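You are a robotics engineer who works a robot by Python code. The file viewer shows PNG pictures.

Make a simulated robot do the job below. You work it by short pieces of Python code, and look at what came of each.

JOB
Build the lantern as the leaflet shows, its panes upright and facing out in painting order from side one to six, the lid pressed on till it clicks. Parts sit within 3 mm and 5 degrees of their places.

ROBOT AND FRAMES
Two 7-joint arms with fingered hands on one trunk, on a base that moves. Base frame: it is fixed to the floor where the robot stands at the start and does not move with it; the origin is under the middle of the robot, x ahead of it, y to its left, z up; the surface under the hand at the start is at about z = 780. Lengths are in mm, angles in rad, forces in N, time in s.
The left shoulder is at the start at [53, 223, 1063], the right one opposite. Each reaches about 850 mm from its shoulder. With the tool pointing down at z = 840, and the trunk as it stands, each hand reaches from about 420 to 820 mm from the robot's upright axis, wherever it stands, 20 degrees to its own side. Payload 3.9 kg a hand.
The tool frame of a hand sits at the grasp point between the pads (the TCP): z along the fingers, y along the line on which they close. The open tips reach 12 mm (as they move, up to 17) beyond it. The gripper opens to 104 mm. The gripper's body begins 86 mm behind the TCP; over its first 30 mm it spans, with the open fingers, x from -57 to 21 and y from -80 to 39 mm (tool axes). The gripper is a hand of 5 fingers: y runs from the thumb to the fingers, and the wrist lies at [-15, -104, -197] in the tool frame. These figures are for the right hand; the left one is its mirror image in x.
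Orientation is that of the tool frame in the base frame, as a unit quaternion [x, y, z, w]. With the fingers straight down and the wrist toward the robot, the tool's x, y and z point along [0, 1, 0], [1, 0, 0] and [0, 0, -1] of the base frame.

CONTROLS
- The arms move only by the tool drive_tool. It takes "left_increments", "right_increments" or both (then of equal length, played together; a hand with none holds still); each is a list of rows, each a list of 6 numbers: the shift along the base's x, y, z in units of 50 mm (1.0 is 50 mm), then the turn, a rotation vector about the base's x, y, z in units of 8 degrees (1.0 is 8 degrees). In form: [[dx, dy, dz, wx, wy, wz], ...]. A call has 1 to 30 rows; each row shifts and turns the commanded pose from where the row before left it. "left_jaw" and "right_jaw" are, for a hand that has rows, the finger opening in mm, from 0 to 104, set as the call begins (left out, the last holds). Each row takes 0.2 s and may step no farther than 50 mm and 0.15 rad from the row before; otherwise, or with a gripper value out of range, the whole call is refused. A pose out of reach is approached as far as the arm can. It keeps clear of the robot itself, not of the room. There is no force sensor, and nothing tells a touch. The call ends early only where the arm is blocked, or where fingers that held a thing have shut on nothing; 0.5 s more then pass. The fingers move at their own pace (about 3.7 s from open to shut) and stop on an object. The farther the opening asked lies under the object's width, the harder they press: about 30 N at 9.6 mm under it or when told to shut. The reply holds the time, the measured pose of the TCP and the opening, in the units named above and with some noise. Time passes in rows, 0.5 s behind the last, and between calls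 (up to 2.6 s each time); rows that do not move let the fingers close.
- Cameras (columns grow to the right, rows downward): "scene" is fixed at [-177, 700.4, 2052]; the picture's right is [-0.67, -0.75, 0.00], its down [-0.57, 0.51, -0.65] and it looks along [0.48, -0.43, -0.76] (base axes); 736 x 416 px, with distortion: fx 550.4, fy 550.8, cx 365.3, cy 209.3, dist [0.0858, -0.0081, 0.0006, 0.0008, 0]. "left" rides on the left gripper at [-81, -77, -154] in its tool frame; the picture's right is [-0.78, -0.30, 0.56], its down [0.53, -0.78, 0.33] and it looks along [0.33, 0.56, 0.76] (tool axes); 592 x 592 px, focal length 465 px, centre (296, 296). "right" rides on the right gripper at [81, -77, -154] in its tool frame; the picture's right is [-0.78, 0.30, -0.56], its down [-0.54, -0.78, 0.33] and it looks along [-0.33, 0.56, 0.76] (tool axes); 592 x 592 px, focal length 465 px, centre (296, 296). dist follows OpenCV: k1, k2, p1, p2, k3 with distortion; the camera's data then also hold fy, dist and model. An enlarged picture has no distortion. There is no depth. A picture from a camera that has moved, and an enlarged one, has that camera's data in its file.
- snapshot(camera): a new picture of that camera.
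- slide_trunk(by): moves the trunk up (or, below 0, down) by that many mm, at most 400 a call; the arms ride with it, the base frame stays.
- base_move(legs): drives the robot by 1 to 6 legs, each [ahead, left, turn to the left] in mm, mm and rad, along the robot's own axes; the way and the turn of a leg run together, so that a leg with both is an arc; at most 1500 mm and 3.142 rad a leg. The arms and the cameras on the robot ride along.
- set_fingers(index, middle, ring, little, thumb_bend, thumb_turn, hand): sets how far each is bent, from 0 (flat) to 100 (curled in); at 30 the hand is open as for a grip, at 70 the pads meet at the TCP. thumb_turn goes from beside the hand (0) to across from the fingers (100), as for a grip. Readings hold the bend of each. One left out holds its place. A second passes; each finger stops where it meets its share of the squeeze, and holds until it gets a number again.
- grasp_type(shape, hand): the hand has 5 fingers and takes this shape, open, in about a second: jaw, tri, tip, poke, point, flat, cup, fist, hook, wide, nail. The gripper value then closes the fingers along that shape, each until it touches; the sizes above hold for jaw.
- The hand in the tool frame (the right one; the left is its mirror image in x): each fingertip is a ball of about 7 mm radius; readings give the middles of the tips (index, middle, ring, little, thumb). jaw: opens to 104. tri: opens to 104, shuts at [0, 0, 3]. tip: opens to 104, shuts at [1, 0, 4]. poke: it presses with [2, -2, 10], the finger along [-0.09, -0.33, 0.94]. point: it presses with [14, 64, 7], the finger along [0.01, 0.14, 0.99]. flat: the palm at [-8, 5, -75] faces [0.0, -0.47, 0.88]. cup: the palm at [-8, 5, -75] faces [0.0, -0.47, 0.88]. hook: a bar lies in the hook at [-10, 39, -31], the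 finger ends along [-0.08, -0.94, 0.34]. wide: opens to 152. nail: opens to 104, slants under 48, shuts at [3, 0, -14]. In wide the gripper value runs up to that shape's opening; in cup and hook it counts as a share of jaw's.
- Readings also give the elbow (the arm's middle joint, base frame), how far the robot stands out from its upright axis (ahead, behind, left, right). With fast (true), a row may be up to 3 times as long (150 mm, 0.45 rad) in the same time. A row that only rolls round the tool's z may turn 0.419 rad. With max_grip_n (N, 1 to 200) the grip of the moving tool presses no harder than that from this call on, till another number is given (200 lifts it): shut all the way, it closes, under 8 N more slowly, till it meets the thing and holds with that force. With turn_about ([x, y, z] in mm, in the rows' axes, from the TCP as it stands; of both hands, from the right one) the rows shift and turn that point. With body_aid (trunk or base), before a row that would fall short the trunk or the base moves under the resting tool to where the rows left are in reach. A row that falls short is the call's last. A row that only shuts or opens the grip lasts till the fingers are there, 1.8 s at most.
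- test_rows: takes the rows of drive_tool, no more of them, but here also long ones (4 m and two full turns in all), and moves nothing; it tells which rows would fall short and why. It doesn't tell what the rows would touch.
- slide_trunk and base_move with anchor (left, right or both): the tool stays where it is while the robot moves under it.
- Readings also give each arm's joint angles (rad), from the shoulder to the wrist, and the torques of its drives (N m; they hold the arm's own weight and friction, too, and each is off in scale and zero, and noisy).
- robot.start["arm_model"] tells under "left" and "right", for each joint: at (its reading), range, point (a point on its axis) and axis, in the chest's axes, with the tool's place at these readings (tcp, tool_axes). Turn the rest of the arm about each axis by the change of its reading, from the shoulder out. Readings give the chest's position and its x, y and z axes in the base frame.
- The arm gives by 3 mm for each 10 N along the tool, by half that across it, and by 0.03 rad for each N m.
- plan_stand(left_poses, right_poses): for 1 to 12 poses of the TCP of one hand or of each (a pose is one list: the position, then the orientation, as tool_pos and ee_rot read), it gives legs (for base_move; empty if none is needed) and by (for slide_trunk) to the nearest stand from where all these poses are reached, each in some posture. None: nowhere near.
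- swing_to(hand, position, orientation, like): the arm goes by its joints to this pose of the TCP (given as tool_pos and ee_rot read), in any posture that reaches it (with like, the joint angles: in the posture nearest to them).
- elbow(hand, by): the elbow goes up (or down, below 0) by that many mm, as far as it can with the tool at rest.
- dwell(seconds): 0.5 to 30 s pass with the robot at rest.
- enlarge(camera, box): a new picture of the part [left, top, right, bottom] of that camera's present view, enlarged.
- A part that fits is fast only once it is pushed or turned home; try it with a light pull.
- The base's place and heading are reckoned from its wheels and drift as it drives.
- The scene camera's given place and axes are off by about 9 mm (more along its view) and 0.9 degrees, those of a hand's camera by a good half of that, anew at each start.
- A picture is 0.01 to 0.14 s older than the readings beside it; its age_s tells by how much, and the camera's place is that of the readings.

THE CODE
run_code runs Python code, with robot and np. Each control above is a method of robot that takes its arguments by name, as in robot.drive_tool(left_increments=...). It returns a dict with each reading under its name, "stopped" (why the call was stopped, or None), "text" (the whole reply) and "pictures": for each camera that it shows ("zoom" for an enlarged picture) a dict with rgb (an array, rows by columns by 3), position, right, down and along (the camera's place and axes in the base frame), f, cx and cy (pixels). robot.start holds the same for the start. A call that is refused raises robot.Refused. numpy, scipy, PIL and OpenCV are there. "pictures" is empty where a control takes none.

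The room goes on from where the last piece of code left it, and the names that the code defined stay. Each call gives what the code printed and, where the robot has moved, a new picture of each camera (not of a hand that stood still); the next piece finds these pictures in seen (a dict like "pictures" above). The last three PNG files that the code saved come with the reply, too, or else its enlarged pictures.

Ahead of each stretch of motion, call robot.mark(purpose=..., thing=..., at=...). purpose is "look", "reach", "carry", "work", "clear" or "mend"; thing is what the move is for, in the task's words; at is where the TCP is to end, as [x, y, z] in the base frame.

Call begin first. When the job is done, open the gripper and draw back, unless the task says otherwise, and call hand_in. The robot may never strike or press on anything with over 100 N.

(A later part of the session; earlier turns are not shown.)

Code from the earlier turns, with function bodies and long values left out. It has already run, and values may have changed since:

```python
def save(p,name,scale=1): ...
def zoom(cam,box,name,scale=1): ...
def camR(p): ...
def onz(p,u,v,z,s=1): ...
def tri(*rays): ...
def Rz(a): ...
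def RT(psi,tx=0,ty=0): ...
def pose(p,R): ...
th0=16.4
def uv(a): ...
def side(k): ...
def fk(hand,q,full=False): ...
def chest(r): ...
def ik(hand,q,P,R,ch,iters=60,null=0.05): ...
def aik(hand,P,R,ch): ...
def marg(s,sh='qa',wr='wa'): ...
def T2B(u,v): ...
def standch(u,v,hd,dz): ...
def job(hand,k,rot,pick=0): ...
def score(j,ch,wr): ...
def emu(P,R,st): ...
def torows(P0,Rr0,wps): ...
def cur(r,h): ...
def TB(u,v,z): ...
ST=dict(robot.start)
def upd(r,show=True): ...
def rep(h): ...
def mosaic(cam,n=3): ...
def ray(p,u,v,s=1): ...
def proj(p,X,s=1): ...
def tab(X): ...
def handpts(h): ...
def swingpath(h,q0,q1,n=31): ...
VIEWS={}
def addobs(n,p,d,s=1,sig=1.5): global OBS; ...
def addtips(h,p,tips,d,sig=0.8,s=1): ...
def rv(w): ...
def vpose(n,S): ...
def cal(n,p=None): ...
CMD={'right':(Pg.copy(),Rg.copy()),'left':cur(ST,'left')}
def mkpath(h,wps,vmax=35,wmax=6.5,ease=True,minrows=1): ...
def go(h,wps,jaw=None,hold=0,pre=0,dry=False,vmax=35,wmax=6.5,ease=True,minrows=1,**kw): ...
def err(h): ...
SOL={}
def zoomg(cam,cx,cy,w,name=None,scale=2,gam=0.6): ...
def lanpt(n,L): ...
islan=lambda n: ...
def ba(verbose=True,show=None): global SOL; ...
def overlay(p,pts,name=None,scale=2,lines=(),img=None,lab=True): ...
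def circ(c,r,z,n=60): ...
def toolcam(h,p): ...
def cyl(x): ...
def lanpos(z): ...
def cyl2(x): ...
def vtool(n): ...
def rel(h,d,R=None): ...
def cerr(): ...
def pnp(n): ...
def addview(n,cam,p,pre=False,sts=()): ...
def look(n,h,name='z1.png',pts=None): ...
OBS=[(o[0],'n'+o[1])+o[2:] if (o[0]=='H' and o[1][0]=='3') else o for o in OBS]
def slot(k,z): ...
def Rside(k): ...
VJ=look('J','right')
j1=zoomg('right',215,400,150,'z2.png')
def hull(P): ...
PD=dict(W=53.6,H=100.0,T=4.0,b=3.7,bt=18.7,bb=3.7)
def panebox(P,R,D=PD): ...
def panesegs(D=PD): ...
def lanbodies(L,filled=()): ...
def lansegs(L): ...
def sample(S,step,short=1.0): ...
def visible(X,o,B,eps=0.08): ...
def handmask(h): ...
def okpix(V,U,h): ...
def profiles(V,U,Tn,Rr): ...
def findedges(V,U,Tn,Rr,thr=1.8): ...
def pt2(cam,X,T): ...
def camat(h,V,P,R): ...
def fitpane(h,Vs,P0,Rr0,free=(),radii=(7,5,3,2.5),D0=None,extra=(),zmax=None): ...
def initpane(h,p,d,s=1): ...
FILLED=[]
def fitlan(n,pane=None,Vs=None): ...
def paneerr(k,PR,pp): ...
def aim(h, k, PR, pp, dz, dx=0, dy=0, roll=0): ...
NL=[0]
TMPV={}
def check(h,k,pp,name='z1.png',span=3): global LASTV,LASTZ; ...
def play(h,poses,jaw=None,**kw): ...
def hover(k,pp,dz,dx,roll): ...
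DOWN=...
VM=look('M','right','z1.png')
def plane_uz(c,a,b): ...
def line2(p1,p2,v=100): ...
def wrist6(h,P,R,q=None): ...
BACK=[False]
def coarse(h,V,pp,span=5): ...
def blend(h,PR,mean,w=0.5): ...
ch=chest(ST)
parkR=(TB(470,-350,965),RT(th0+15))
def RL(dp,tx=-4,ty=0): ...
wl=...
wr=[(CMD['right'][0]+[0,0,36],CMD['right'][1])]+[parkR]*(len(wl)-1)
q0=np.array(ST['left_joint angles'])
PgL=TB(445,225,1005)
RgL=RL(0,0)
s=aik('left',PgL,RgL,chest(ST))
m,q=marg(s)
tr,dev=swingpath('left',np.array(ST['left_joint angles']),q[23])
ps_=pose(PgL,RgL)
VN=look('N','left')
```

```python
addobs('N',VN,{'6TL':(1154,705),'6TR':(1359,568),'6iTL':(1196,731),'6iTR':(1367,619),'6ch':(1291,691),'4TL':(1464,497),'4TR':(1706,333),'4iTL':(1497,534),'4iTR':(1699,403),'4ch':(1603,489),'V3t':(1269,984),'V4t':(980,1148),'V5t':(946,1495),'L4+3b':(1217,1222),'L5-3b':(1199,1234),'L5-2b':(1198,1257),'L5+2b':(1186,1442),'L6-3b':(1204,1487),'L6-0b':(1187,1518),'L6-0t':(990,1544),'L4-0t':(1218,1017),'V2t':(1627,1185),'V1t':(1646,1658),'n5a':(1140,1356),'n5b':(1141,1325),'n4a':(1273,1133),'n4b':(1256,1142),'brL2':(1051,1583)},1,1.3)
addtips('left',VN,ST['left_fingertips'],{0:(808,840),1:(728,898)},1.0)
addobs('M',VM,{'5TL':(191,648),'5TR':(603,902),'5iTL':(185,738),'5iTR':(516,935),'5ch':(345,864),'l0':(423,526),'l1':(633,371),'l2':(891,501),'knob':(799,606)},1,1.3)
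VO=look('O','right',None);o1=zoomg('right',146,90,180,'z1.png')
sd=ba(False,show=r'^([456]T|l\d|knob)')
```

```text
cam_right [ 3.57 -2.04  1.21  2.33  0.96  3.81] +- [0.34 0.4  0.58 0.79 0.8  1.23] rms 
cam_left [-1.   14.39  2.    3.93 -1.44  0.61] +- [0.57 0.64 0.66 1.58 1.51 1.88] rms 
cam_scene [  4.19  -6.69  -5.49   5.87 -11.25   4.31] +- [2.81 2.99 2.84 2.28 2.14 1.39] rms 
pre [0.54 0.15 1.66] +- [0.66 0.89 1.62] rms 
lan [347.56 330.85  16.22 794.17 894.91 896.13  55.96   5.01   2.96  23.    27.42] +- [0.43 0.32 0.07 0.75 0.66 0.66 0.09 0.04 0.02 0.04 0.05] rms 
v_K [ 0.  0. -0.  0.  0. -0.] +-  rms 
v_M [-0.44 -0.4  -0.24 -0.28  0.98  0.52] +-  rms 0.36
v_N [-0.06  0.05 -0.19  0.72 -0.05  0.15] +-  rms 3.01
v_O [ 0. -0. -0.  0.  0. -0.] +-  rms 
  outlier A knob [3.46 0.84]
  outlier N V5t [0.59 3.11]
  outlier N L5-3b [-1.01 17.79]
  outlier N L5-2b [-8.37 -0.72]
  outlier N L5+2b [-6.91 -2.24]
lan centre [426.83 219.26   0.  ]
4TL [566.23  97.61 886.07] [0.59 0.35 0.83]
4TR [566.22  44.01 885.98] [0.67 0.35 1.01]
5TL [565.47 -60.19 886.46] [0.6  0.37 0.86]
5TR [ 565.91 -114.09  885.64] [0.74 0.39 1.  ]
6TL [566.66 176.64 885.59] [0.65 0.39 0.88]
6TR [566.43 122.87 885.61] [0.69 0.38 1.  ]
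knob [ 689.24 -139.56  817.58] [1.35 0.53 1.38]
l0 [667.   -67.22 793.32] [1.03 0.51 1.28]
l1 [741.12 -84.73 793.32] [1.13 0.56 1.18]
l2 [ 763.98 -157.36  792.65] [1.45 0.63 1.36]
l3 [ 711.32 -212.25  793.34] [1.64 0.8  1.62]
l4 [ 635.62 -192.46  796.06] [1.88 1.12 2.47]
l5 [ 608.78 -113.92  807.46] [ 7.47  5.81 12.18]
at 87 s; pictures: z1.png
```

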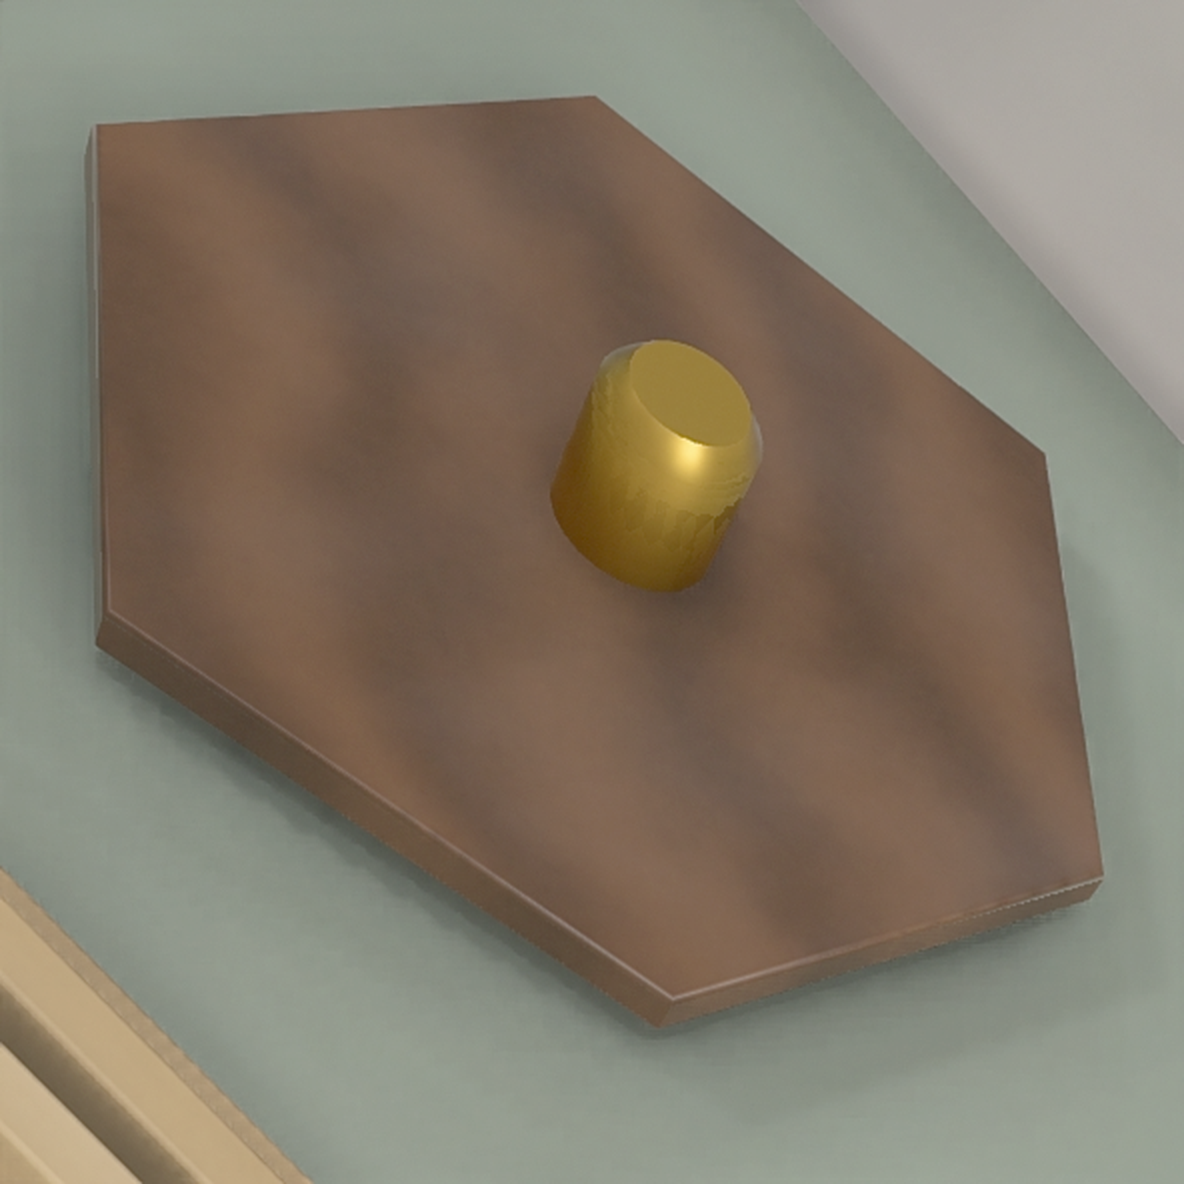

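```python
OBS=[o for o in OBS if not((o[0]=='N' and o[1] in('L5-3b','L5-2b','L5+2b','V5t')) or (o[0]=='A' and o[1] in('knob','l5','l4')))]
addobs('N',VN,{'L5-3b':(1198,1257),'L5+3b':(1186,1442)},1,1.3)
addobs('O',o1,{'l0':(96,125),'l1':(596,96),'l2':(1046,453),'l3':(1104,879),'l4':(672,1000),'l5':(106,612),'knob':(691,393)},2,2.5)
sd=ba(False,show=r'^(l\d|knob)')
r=go('left',[(TB(520,120,960),RT(th0)),(TB(562,72,918),RT(th0)),(TB(565,70.8,878.5),RT(th0),13)],vmax=22,jaw=22)
VP=look('P','left')
```

```text
cam_right [ 3.53 -1.96  1.32  2.3   0.96  4.08] +- [0.34 0.39 0.57 0.79 0.79 1.12] rms 
cam_left [-0.68 14.75  2.09  4.74 -2.39  1.03] +- [0.56 0.63 0.66 1.56 1.46 1.84] rms 
cam_scene [  4.97  -6.32  -5.8    5.64 -10.92   3.91] +- [2.67 2.97 2.8  2.25 2.09 1.3 ] rms 
pre [0.46 0.13 1.69] +- [0.66 0.89 1.62] rms 
lan [347.59 330.87  16.21 794.19 894.87 896.09  55.94   5.     2.97  22.99  27.41] +- [0.42 0.31 0.07 0.74 0.65 0.65 0.09 0.04 0.02 0.04 0.05] rms 
v_K [ 0. -0. -0.  0. -0.  0.] +-  rms 
v_M [-0.5  -0.44 -0.25 -0.18  1.03  0.71] +-  rms 0.35
v_N [-0.04  0.06 -0.2  -0.01  0.3   0.17] +-  rms 1.04
v_O [ 0.14  0.01  0.09 -0.17 -0.77 -0.38] +-  rms 0.29
  outlier N L6-0b [-3.62  1.73]
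lan centre [426.87 219.27   0.  ]
knob [ 688.82 -139.66  817.91] [0.81 0.5  0.92]
l0 [666.9  -67.3  793.38] [0.77 0.49 0.99]
l1 [740.96 -84.79 793.37] [0.89 0.54 0.98]
l2 [ 763.22 -157.13  793.17] [0.98 0.57 1.  ]
l3 [ 711.54 -212.68  792.48] [0.93 0.57 1.04]
l4 [ 637.47 -194.54  792.46] [0.86 0.56 1.12]
l5 [ 614.39 -122.68  794.11] [0.74 0.61 1.04]
left t 90.4 pos [521.4 228.5 879.3] tab [564.7   71.99 879.3 ] psi 16.67 z [-0.002, 0.001, -1.0] gap 22.0 
  q [1.335, 0.264, -1.471, 1.48, 0.689, -1.351, 1.271] elbow [215.1, 439.9, 1080.2] 
  bend [62.0, 62.0, 95.0, 96.0, 62.0, 100.0] tips [[-7.7, 17.6, 3.1], [9.2, 17.7, 3.5], [24.7, -6.6, -55.1], [36.9, -7.8, -62.6], [-0.3, -18.3, 2.8]] 
  tq [17.82, -0.49, 5.97, 1.6, -0.64, 0.31, 0.02]
  meas-cmd [-0.3   1.19  0.8 ] rot deg [0.09 0.07 0.27] chest [-34.7, 62.4, 1171.7]
at 90 s; pictures: scene, left, z1.png
```

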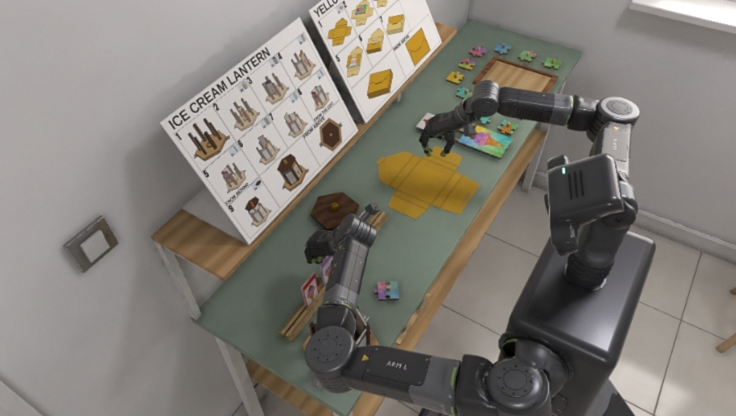

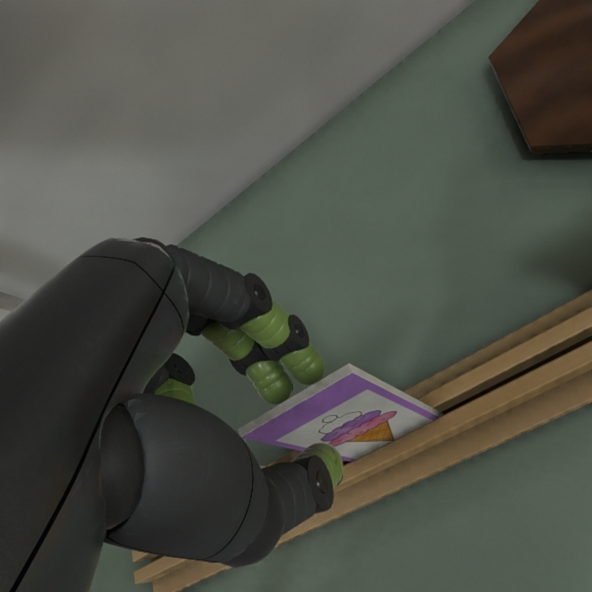

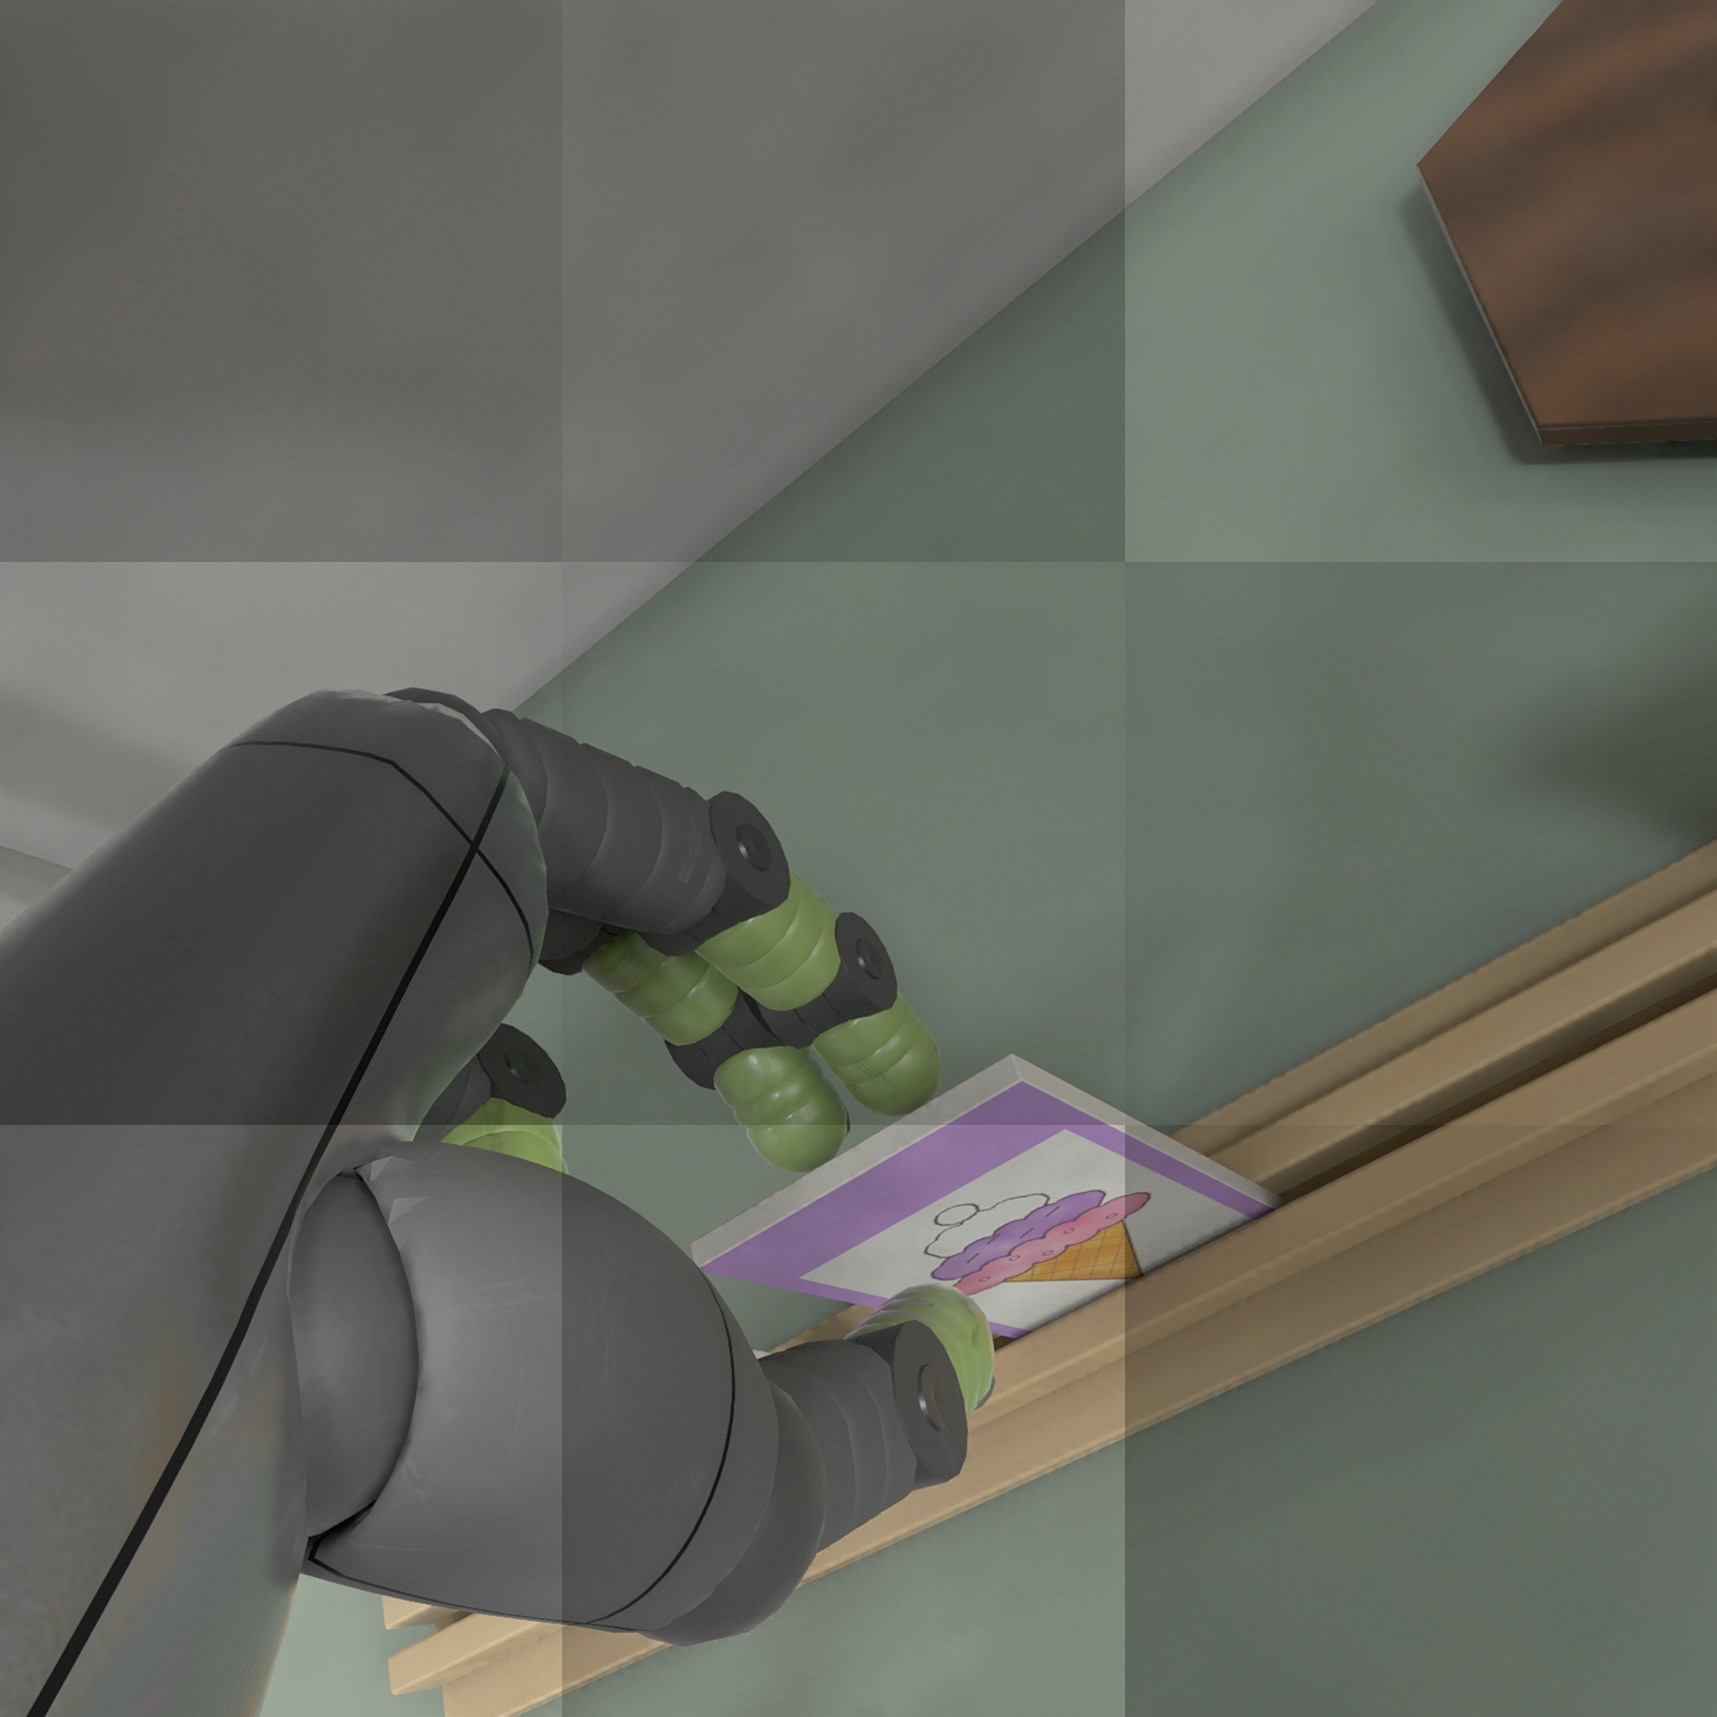

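```python
addobs('P',VP,{'4TR':(1021,1080),'4BR':(1012,1053),'4BL':(691,1245),'4iTL':(798,1277),'4iTR':(1066,1129),'4ch':(955,1214),'l1':(1417,165),'l0':(1538,427),'4cone':(1142,1278)},1,1.3)
addtips('left',VP,ST['left_fingertips'],{0:(893,1069),1:(799,1126)},0.8)
sd=ba(False)
HML=np.array([(0,900),(310,670),(430,670),(560,750),(790,850),(900,980),(990,1100),(900,1160),(945,1210),(975,1300),(945,1400),(800,1510),(700,1610),(320,1590),(280,1717),(0,1717)],float)
r=go('left',[],jaw=0,hold=2,max_grip_n=8)
assert ST['left_finger_gap']<5
robot.mark(purpose='carry',thing='purple pane (side four)',at=slot(5,886).tolist())
pp0=(np.array([-0.5,-5,92.5]),rv(np.radians([3,0,0])))
hv=hover(5,pp0,-8,1.3,5)
r=go('left',[(TB(564.6,70.8,908),RT(th0),14),(TB(520,88,968),RT(th0-14)),(TB(470,150,1014),RT(th0-48)),(hv[0]+TB(0,-18,12),RT(th0-110,-2,3)),hv],vmax=32,wmax=7.2)
def check(h,k,pp,name='z1.png',span=0,init=None,fresh=True,radii=(7,6,4,3,2.5)):
    global LASTV,LASTZ
    if fresh:
        NL[0]+=1;n=f'c{NL[0]}';V=look(n,h,None);z=zoomg(h,215 if h=='right' else 395,400 if h=='right' else 425,150);LASTV=V;LASTZ=z
    else: n=f'c{NL[0]}';V=LASTV;z=LASTZ;VIEWS[n]=TMPV[n]
    if init: pp=initpane(h,z,init,2);radii=(5,3,2.5)
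    elif span: pp=coarse(h,z,pp,span)
    PR=fitlan(n,pp);B=[np.c_[E[:,:3]@PR[1],E[:,3]+E[:,:3]@PR[0]] for E in lanbodies(SOL['lan'],FILLED)]
    pp=fitpane(h,[z,V],pp[0],pp[1],extra=B,radii=radii);PR=fitlan(n,pp);e,w=paneerr(k,PR,pp)
    c=camat(h,z,*PR);L=SOL['lan'];ln=[([lanpt(a,L) for a in(f'G{k}-1',f'G{k}-2',f'G{k}+2',f'G{k}+1',f'G{k}-1')],(0,255,255))]
    S_=panesegs();ln+=[([PR[0]+PR[1]@(pp[0]+pp[1]@x) for x in s],(255,0,0)) for s in (S_[8:] if len(S_)>8 else S_[:4])]
    overlay(c,{},name,lines=ln);TMPV[n]=VIEWS.pop(n);TMPV[n]['PR']=PR
    return PR,pp,e,w
PR,pp,e,w=check('left',5,pp0,span=7)
```

```text
cam_right [ 3.45 -1.76  1.5   2.26  0.87  4.61] +- [0.32 0.35 0.51 0.77 0.78 1.07] rms 
cam_left [-0.41 14.89  2.18  4.64 -2.11  1.84] +- [0.46 0.48 0.58 1.36 1.38 1.53] rms 
cam_scene [  4.81  -5.66  -5.73   5.5  -11.22   3.47] +- [2.61 2.91 2.77 2.22 2.05 1.23] rms 
pre [ 0.6  -0.1   1.99] +- [0.64 0.86 1.57] rms 
lan [347.83 330.97  16.18 793.95 894.66 895.88  55.96   5.     2.97  23.    27.42] +- [0.36 0.3  0.06 0.68 0.59 0.59 0.09 0.04 0.02 0.04 0.05] rms 
v_M [-0.46 -0.53 -0.23 -0.12  0.88  0.64] +-  rms 0.36
v_N [ 0.04 -0.17 -0.2  -0.54  0.15  0.23] +-  rms 1.04
v_O [ 0.15 -0.03  0.07 -0.35 -0.76 -0.53] +-  rms 0.29
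v_P [-0.31  0.31 -0.06  0.82  0.23 -0.08] +-  rms 0.39
  outlier N L6-0b [-3.62  1.75]
lan centre [427.13 219.3    0.  ]
left t 92.5 pos [521.7 228.4 879.3] tab [564.96  71.81 879.3 ] psi 16.51 z [-0.002, 0.001, -1.0] gap 0.1 
  q [1.335, 0.262, -1.471, 1.477, 0.689, -1.349, 1.269] elbow [215.1, 439.9, 1080.2] 
  bend [69.0, 69.0, 100.0, 100.0, 70.0, 100.0] tips [[-8.4, 8.0, 3.3], [8.9, 7.3, 5.3], [23.7, -6.6, -62.0], [35.8, -7.9, -67.6], [0.2, -5.8, 4.3]] 
  tq [18.19, -0.78, 5.84, 1.3, -0.51, 0.16, 0.02]
  meas-cmd [-0.04  1.01  0.8 ] rot deg [0.09 0.07 0.11] chest [-34.8, 62.3, 1171.7]
left t 97.2 pos [355.  386.7 996.1] tab [449.74 270.74 996.1 ] psi -104.18 z [0.067, -0.077, -0.995] gap 0.1 
  q [1.337, 0.805, -1.082, 1.482, 2.049, -1.665, -1.407] elbow [95.6, 569.0, 1113.9] 
  bend [70.0, 70.0, 100.0, 100.0, 70.0, 100.0] tips [[-8.2, 7.3, 4.0], [9.1, 7.5, 3.8], [24.4, -4.3, -66.0], [36.5, -5.5, -70.5], [-1.1, -6.7, 3.3]] 
  tq [16.64, 0.89, 5.82, 0.89, 1.0, 0.15, -0.05]
  meas-cmd [-0.06  0.06 -0.1 ] rot deg [-0.2   0.35 -0.1 ] chest [-35.9, 62.5, 1171.0]
lantern fit n 674 inl 0.91 med 0.21 dP [-0.28  2.42 -0.35] drot [-0.06 -0.07 -0.02] true-cmd [-0.08  1.88 -0.3 ]
pane fit n 597 inl 0.76 med 0.2 P [-2.76 -2.27 92.66] rot [ 1.57 -1.   -2.05] {}
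lantern fit n 674 inl 0.91 med 0.21 dP [-0.28  2.42 -0.35] drot [-0.06 -0.07 -0.02] true-cmd [-0.08  1.88 -0.3 ]
pane foot in slot frame (x left,y inward,z down from post top) [-2.21  1.77 -7.48] rot [-1.89  3.79 -1.83]
at 97 s; pictures: scene, left, z1.png
```

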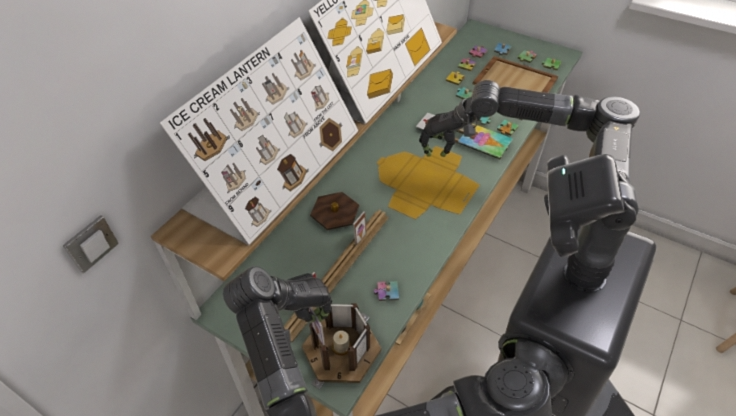

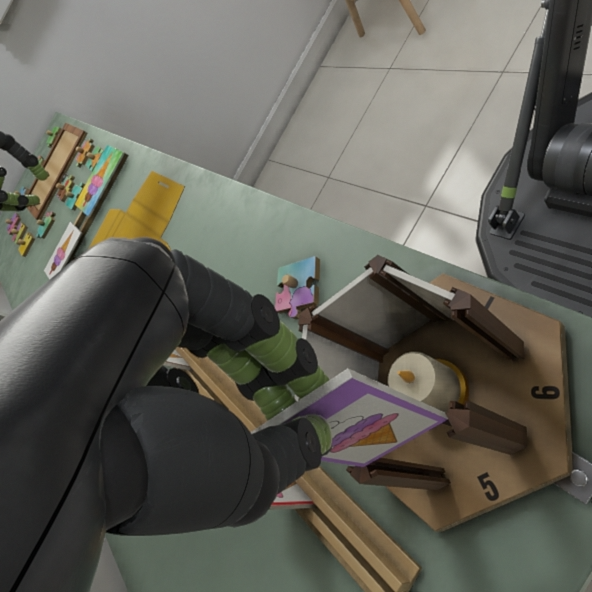

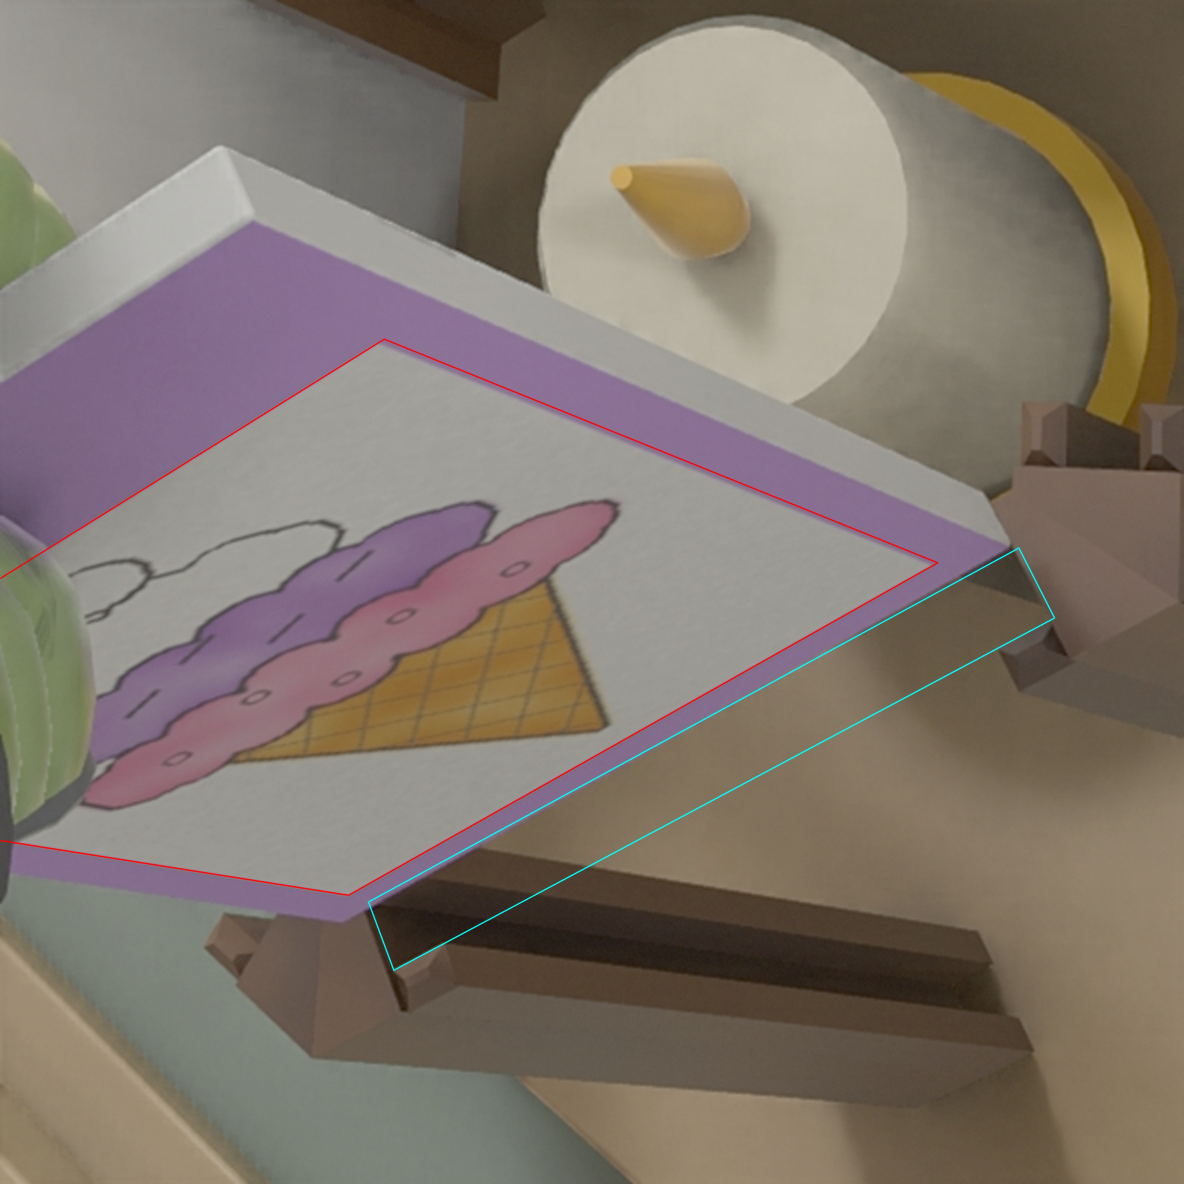

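```python
PD['b2']=3.85
def panesegs(D=PD):
    W,H,T,b,bt,bb,b2=[D[k] for k in('W','H','T','b','bt','bb','b2')];S=[]
    for y,x,x2,z0,z1 in((-T/2,W/2,-W/2,0,-H),(T/2,W/2,-W/2,0,-H),(-T/2,W/2-b,-W/2+b2,-bb,-H+bt))[:2 if BACK[0] else 3]:
        c=[(x,y,z0),(x,y,z1),(x2,y,z1),(x2,y,z0)];S+=[(c[i],c[(i+1)%4]) for i in range(4)]
    return np.array(S)
q=fitpane('left',[LASTZ,LASTV],pp[0],pp[1],free=('b','b2','bt','bb','T'),radii=(3,2.5))
q2=fitpane('right',[j1,VJ],np.array([1.9,-6.48,92.38]),rv(np.radians([3.02,2.37,-3.63])),free=('b','b2','bt','bb','T'),radii=(3,2.5))
PD.update({k:float(q[2][k]) for k in('b','b2')})
PR,pp,e,w=check('left',5,pp,fresh=False,radii=(3,2.5))
r=go('left',[aim('left',5,PR,pp,-4,1.3,0.2,5)],minrows=3)
PR0=(PR[0],PR[1]);PR,pp,e,w=check('left',5,pp)
```

```text
pane fit n 607 inl 0.95 med 0.06 P [-2.56 -2.01 93.58] rot [ 1.68 -1.09 -2.06] {'b': np.float64(3.28), 'b2': np.float64(3.89), 'bt': np.float64(18.74), 'bb': np.float64(4.94), 'T': np.float64(4.09)}
pane fit n 612 inl 0.99 med 0.04 P [ 1.67 -6.19 92.19] rot [ 2.94  2.29 -3.59] {'b': np.float64(3.43), 'b2': np.float64(3.76), 'bt': np.float64(18.75), 'bb': np.float64(4.87), 'T': np.float64(4.0)}
lantern fit n 674 inl 0.91 med 0.21 dP [-0.28  2.42 -0.35] drot [-0.06 -0.07 -0.02] true-cmd [-0.08  1.88 -0.3 ]
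pane fit n 609 inl 0.93 med 0.1 P [-2.62 -2.1  93.38] rot [ 1.65 -1.07 -2.04] {}
lantern fit n 675 inl 0.91 med 0.2 dP [-0.28  2.42 -0.35] drot [-0.06 -0.07 -0.02] true-cmd [-0.08  1.88 -0.3 ]
pane foot in slot frame (x left,y inward,z down from post top) [-2.01  1.98 -6.79] rot [-1.81  3.72 -1.81]
left t 98.1 pos [357.4 386.6 993.2] tab [452.01 269.96 993.2 ] psi -105.71 z [0.101, -0.046, -0.994] gap 0.1 
  q [1.339, 0.806, -1.086, 1.51, 2.016, -1.655, -1.424] elbow [95.6, 569.0, 1113.9] 
  bend [70.0, 70.0, 100.0, 100.0, 70.0, 100.0] tips [[-8.2, 7.3, 4.0], [9.1, 7.5, 3.8], [24.4, -4.3, -66.0], [36.5, -5.5, -70.5], [-1.1, -6.7, 3.3]] 
  tq [15.94, 1.82, 6.36, 1.13, 0.85, 0.31, -0.05]
  meas-cmd [ 1.65  0.9  -0.14] rot deg [ 0.06 -0.07  0.15] chest [-35.9, 62.5, 1171.0]
lantern fit n 668 inl 0.9 med 0.2 dP [-0.44  1.69  0.41] drot [-0.08 -0.05 -0.01] true-cmd [ 0.55  1.71 -0.03]
pane fit n 608 inl 0.97 med 0.15 P [-2.74 -2.12 93.04] rot [ 1.58 -1.06 -2.  ] {}
lantern fit n 669 inl 0.9 med 0.2 dP [-0.44  1.69  0.41] drot [-0.08 -0.05 -0.01] true-cmd [ 0.55  1.71 -0.02]
pane foot in slot frame (x left,y inward,z down from post top) [ 2.19 -0.63 -4.64] rot [ 0.31  5.27 -0.23]
at 98 s; pictures: scene, z1.png
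```

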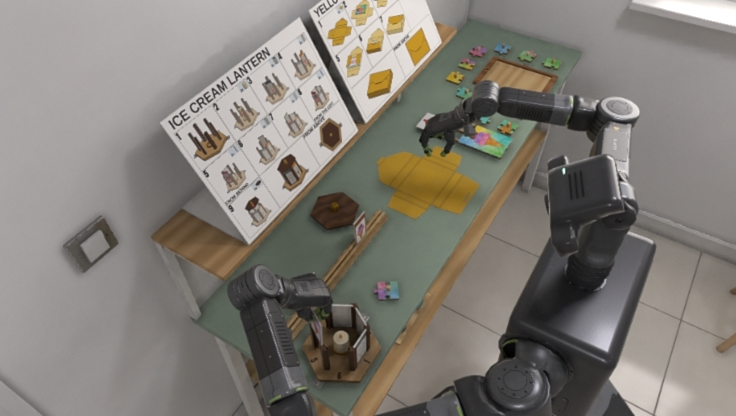

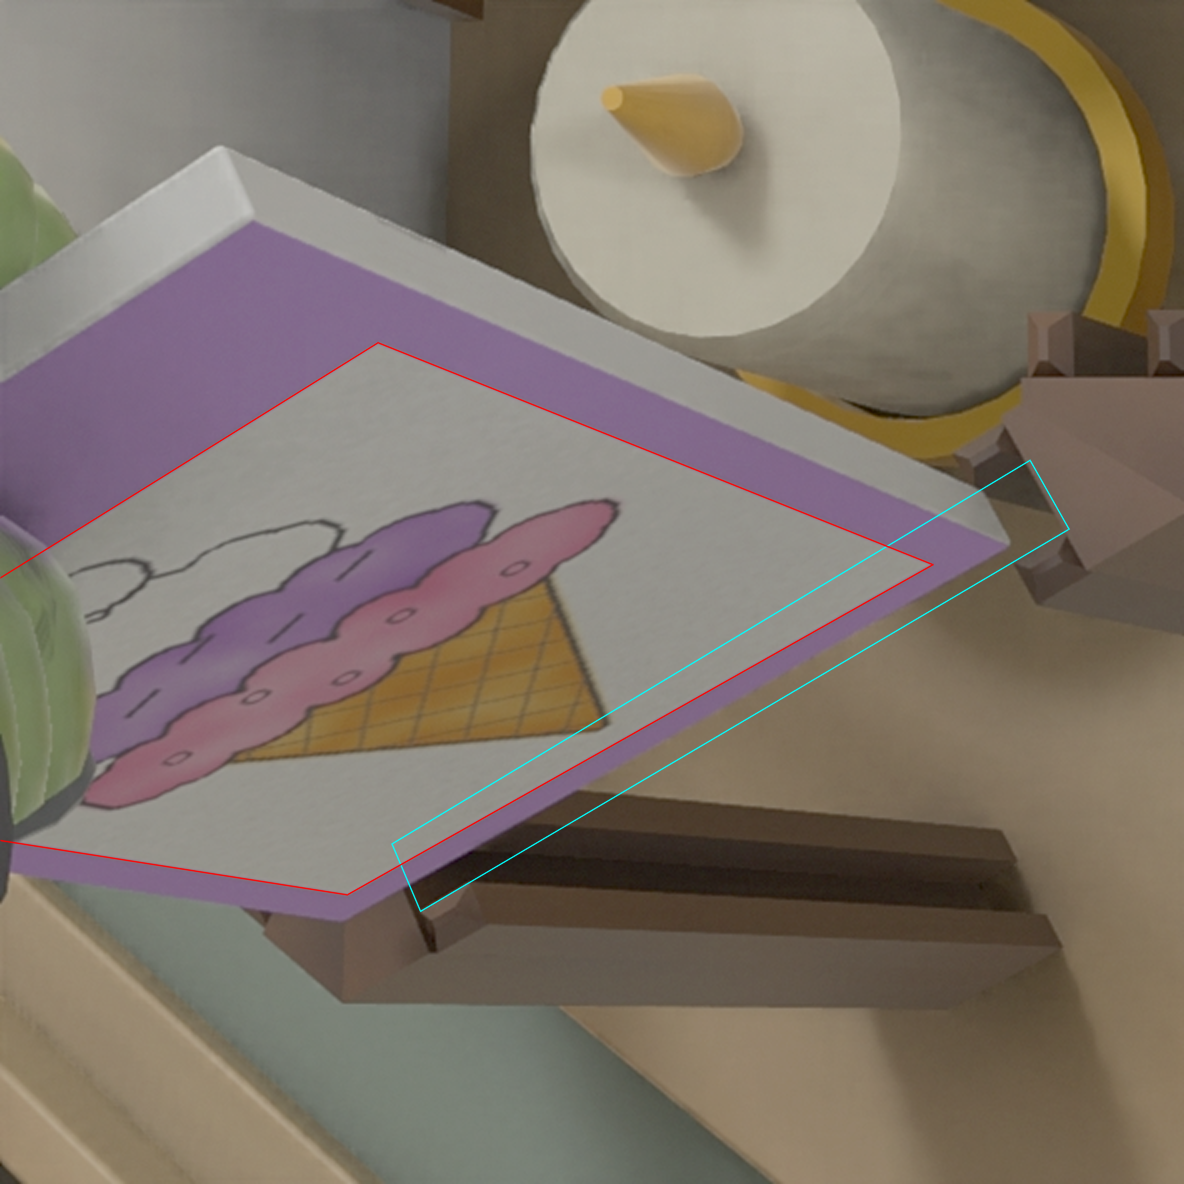

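```python
PD.update(b=3.35,b2=3.85,bt=18.74,bb=4.9,T=4.03)
ENT=[(-3,1.3,0,5),(-1,1.3,0,5),(0.9,1.1,0,5),(1.4,-.3,0,5),(1.8,-1.5,0,5),(4,-1.5,0,4.7),(7,-1.2,0,4)]
PRa=blend('left',PR,(0,1.8,-0.2))
r=play('left',[aim('left',5,PRa,pp,*s) for s in ENT])
PR,pp,e,w=check('left',5,pp,radii=(12,8,6,4,3,2.5))
```

```text
left t 99.9 pos [355.7 384.8 982.7] tab [449.87 268.72 982.7 ] psi -106.18 z [0.074, -0.051, -0.996] gap 0.1 
  q [1.339, 0.799, -1.121, 1.492, 2.026, -1.651, -1.44] elbow [94.4, 568.3, 1112.4] 
  bend [69.0, 70.0, 100.0, 100.0, 70.0, 100.0] tips [[-7.6, 7.7, 3.7], [8.9, 6.8, 5.3], [24.4, -4.3, -66.0], [36.5, -5.5, -70.5], [-0.2, -7.3, 3.7]] 
  tq [15.9, 1.2, 6.46, 0.79, 0.84, 0.1, 0.04]
  meas-cmd [ 0.45 -0.89  0.77] rot deg [-0.1   0.22 -0.11] chest [-35.8, 62.5, 1171.0]
lantern fit n 633 inl 0.9 med 0.21 dP [-0.96  1.76 -0.82] drot [-0.   -0.01 -0.03] true-cmd [-0.27  0.93 -0.19]
pane fit n 463 inl 0.59 med 0.4 P [-0.33 -1.72 96.94] rot [ 2.69 -0.07 -0.42] {}
lantern fit n 635 inl 0.9 med 0.21 dP [-0.96  1.76 -0.82] drot [-0.   -0.01 -0.03] true-cmd [-0.27  0.93 -0.2 ]
pane foot in slot frame (x left,y inward,z down from post top) [ 1.05  1.89 10.78] rot [0.98 4.79 1.76]
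at 100 s; pictures: scene, left, z1.png
```

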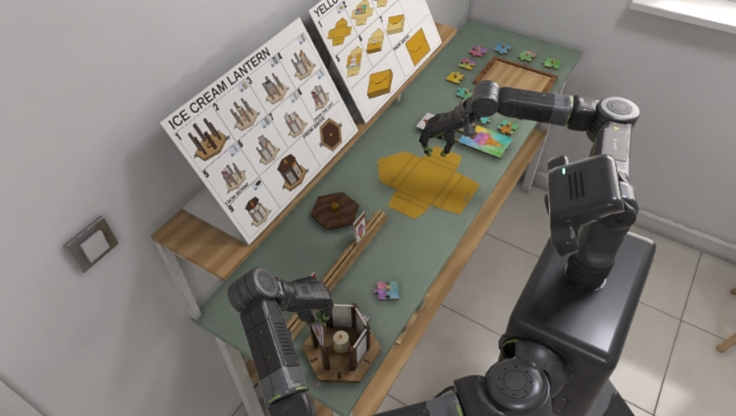

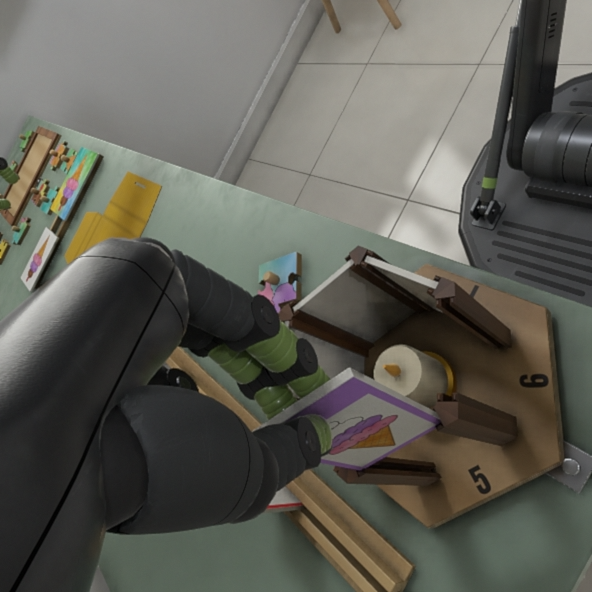

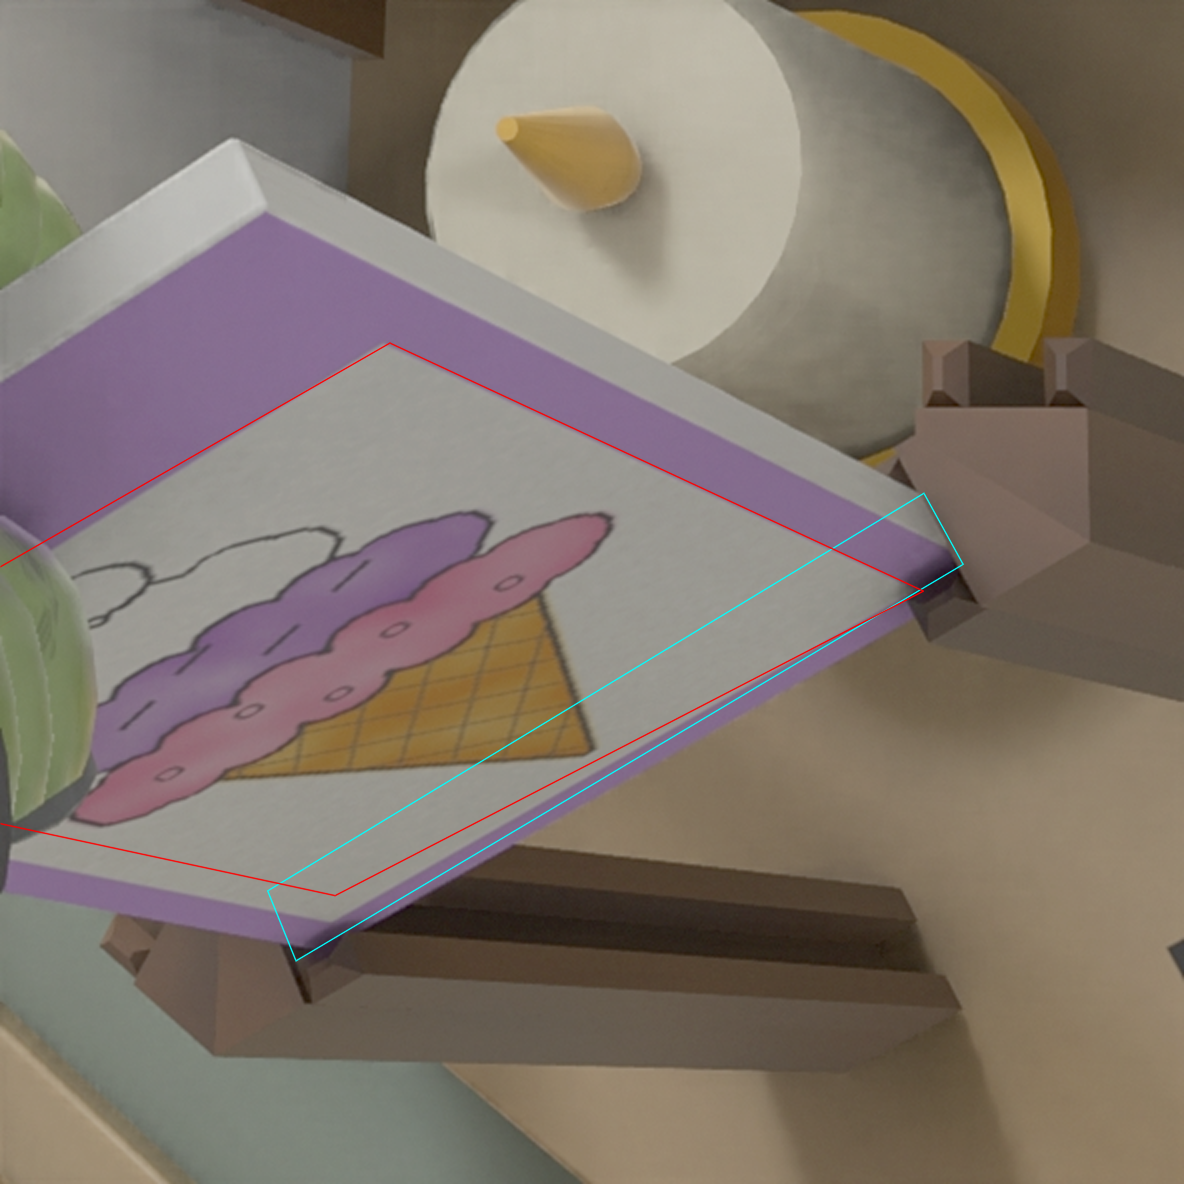

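```python
PR,pp,e,w=check('left',5,pp,fresh=False,init={'TR':(268,211),'iTR':(389,345),'iBL':(331,923),'iBR':(916,589)})
assert e[2]>6 and abs(e[0])<1 and abs(e[1])<1.2
PRa=blend('left',PR,(0,1.6,-0.2));ps_=[aim('left',5,PRa,pp,s[0],s[1],0,s[3]) for s in DOWN]
print('wrist',tab(ps_[-1][0]+ps_[-1][1]@np.array([15,-104.5,-197.2])))
r=play('left',ps_)
z=zoomg('left',385,425,170,'z2.png')
```

```text
lantern fit n 629 inl 0.9 med 0.21 dP [-0.96  1.77 -0.83] drot [-0.01 -0.01 -0.03] true-cmd [-0.27  0.93 -0.21]
pane fit n 571 inl 0.95 med 0.11 P [-0.76 -3.11 93.52] rot [ 2.31  0.24 -2.57] {}
lantern fit n 628 inl 0.9 med 0.21 dP [-0.96  1.77 -0.83] drot [-0.01 -0.01 -0.03] true-cmd [-0.27  0.93 -0.2 ]
pane foot in slot frame (x left,y inward,z down from post top) [0.39 0.38 7.45] rot [ 0.5   5.06 -0.37]
wrist [ 529.8   352.23 1080.81]
left t 102.4 pos [362.8 384.6 887. ] tab [456.63 266.52 887.  ] psi -106.44 z [-0.011, -0.035, -0.999] gap 0.1 
  q [1.216, 0.716, -1.194, 1.34, 1.941, -1.606, -1.562] elbow [111.3, 548.6, 1078.3] 
  bend [69.0, 70.0, 100.0, 100.0, 70.0, 100.0] tips [[-7.6, 7.7, 3.7], [8.9, 6.8, 5.3], [24.4, -4.3, -66.0], [36.5, -5.5, -70.5], [-0.2, -7.3, 3.7]] 
  tq [16.72, 1.62, 5.78, 1.34, 0.89, -0.02, -0.04]
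  meas-cmd [-0.06  0.16 -0.64] rot deg [ 0.04 -0.02 -0.14] chest [-35.7, 63.1, 1172.1]
at 102 s; pictures: scene, left, z1.png, z2.png
```

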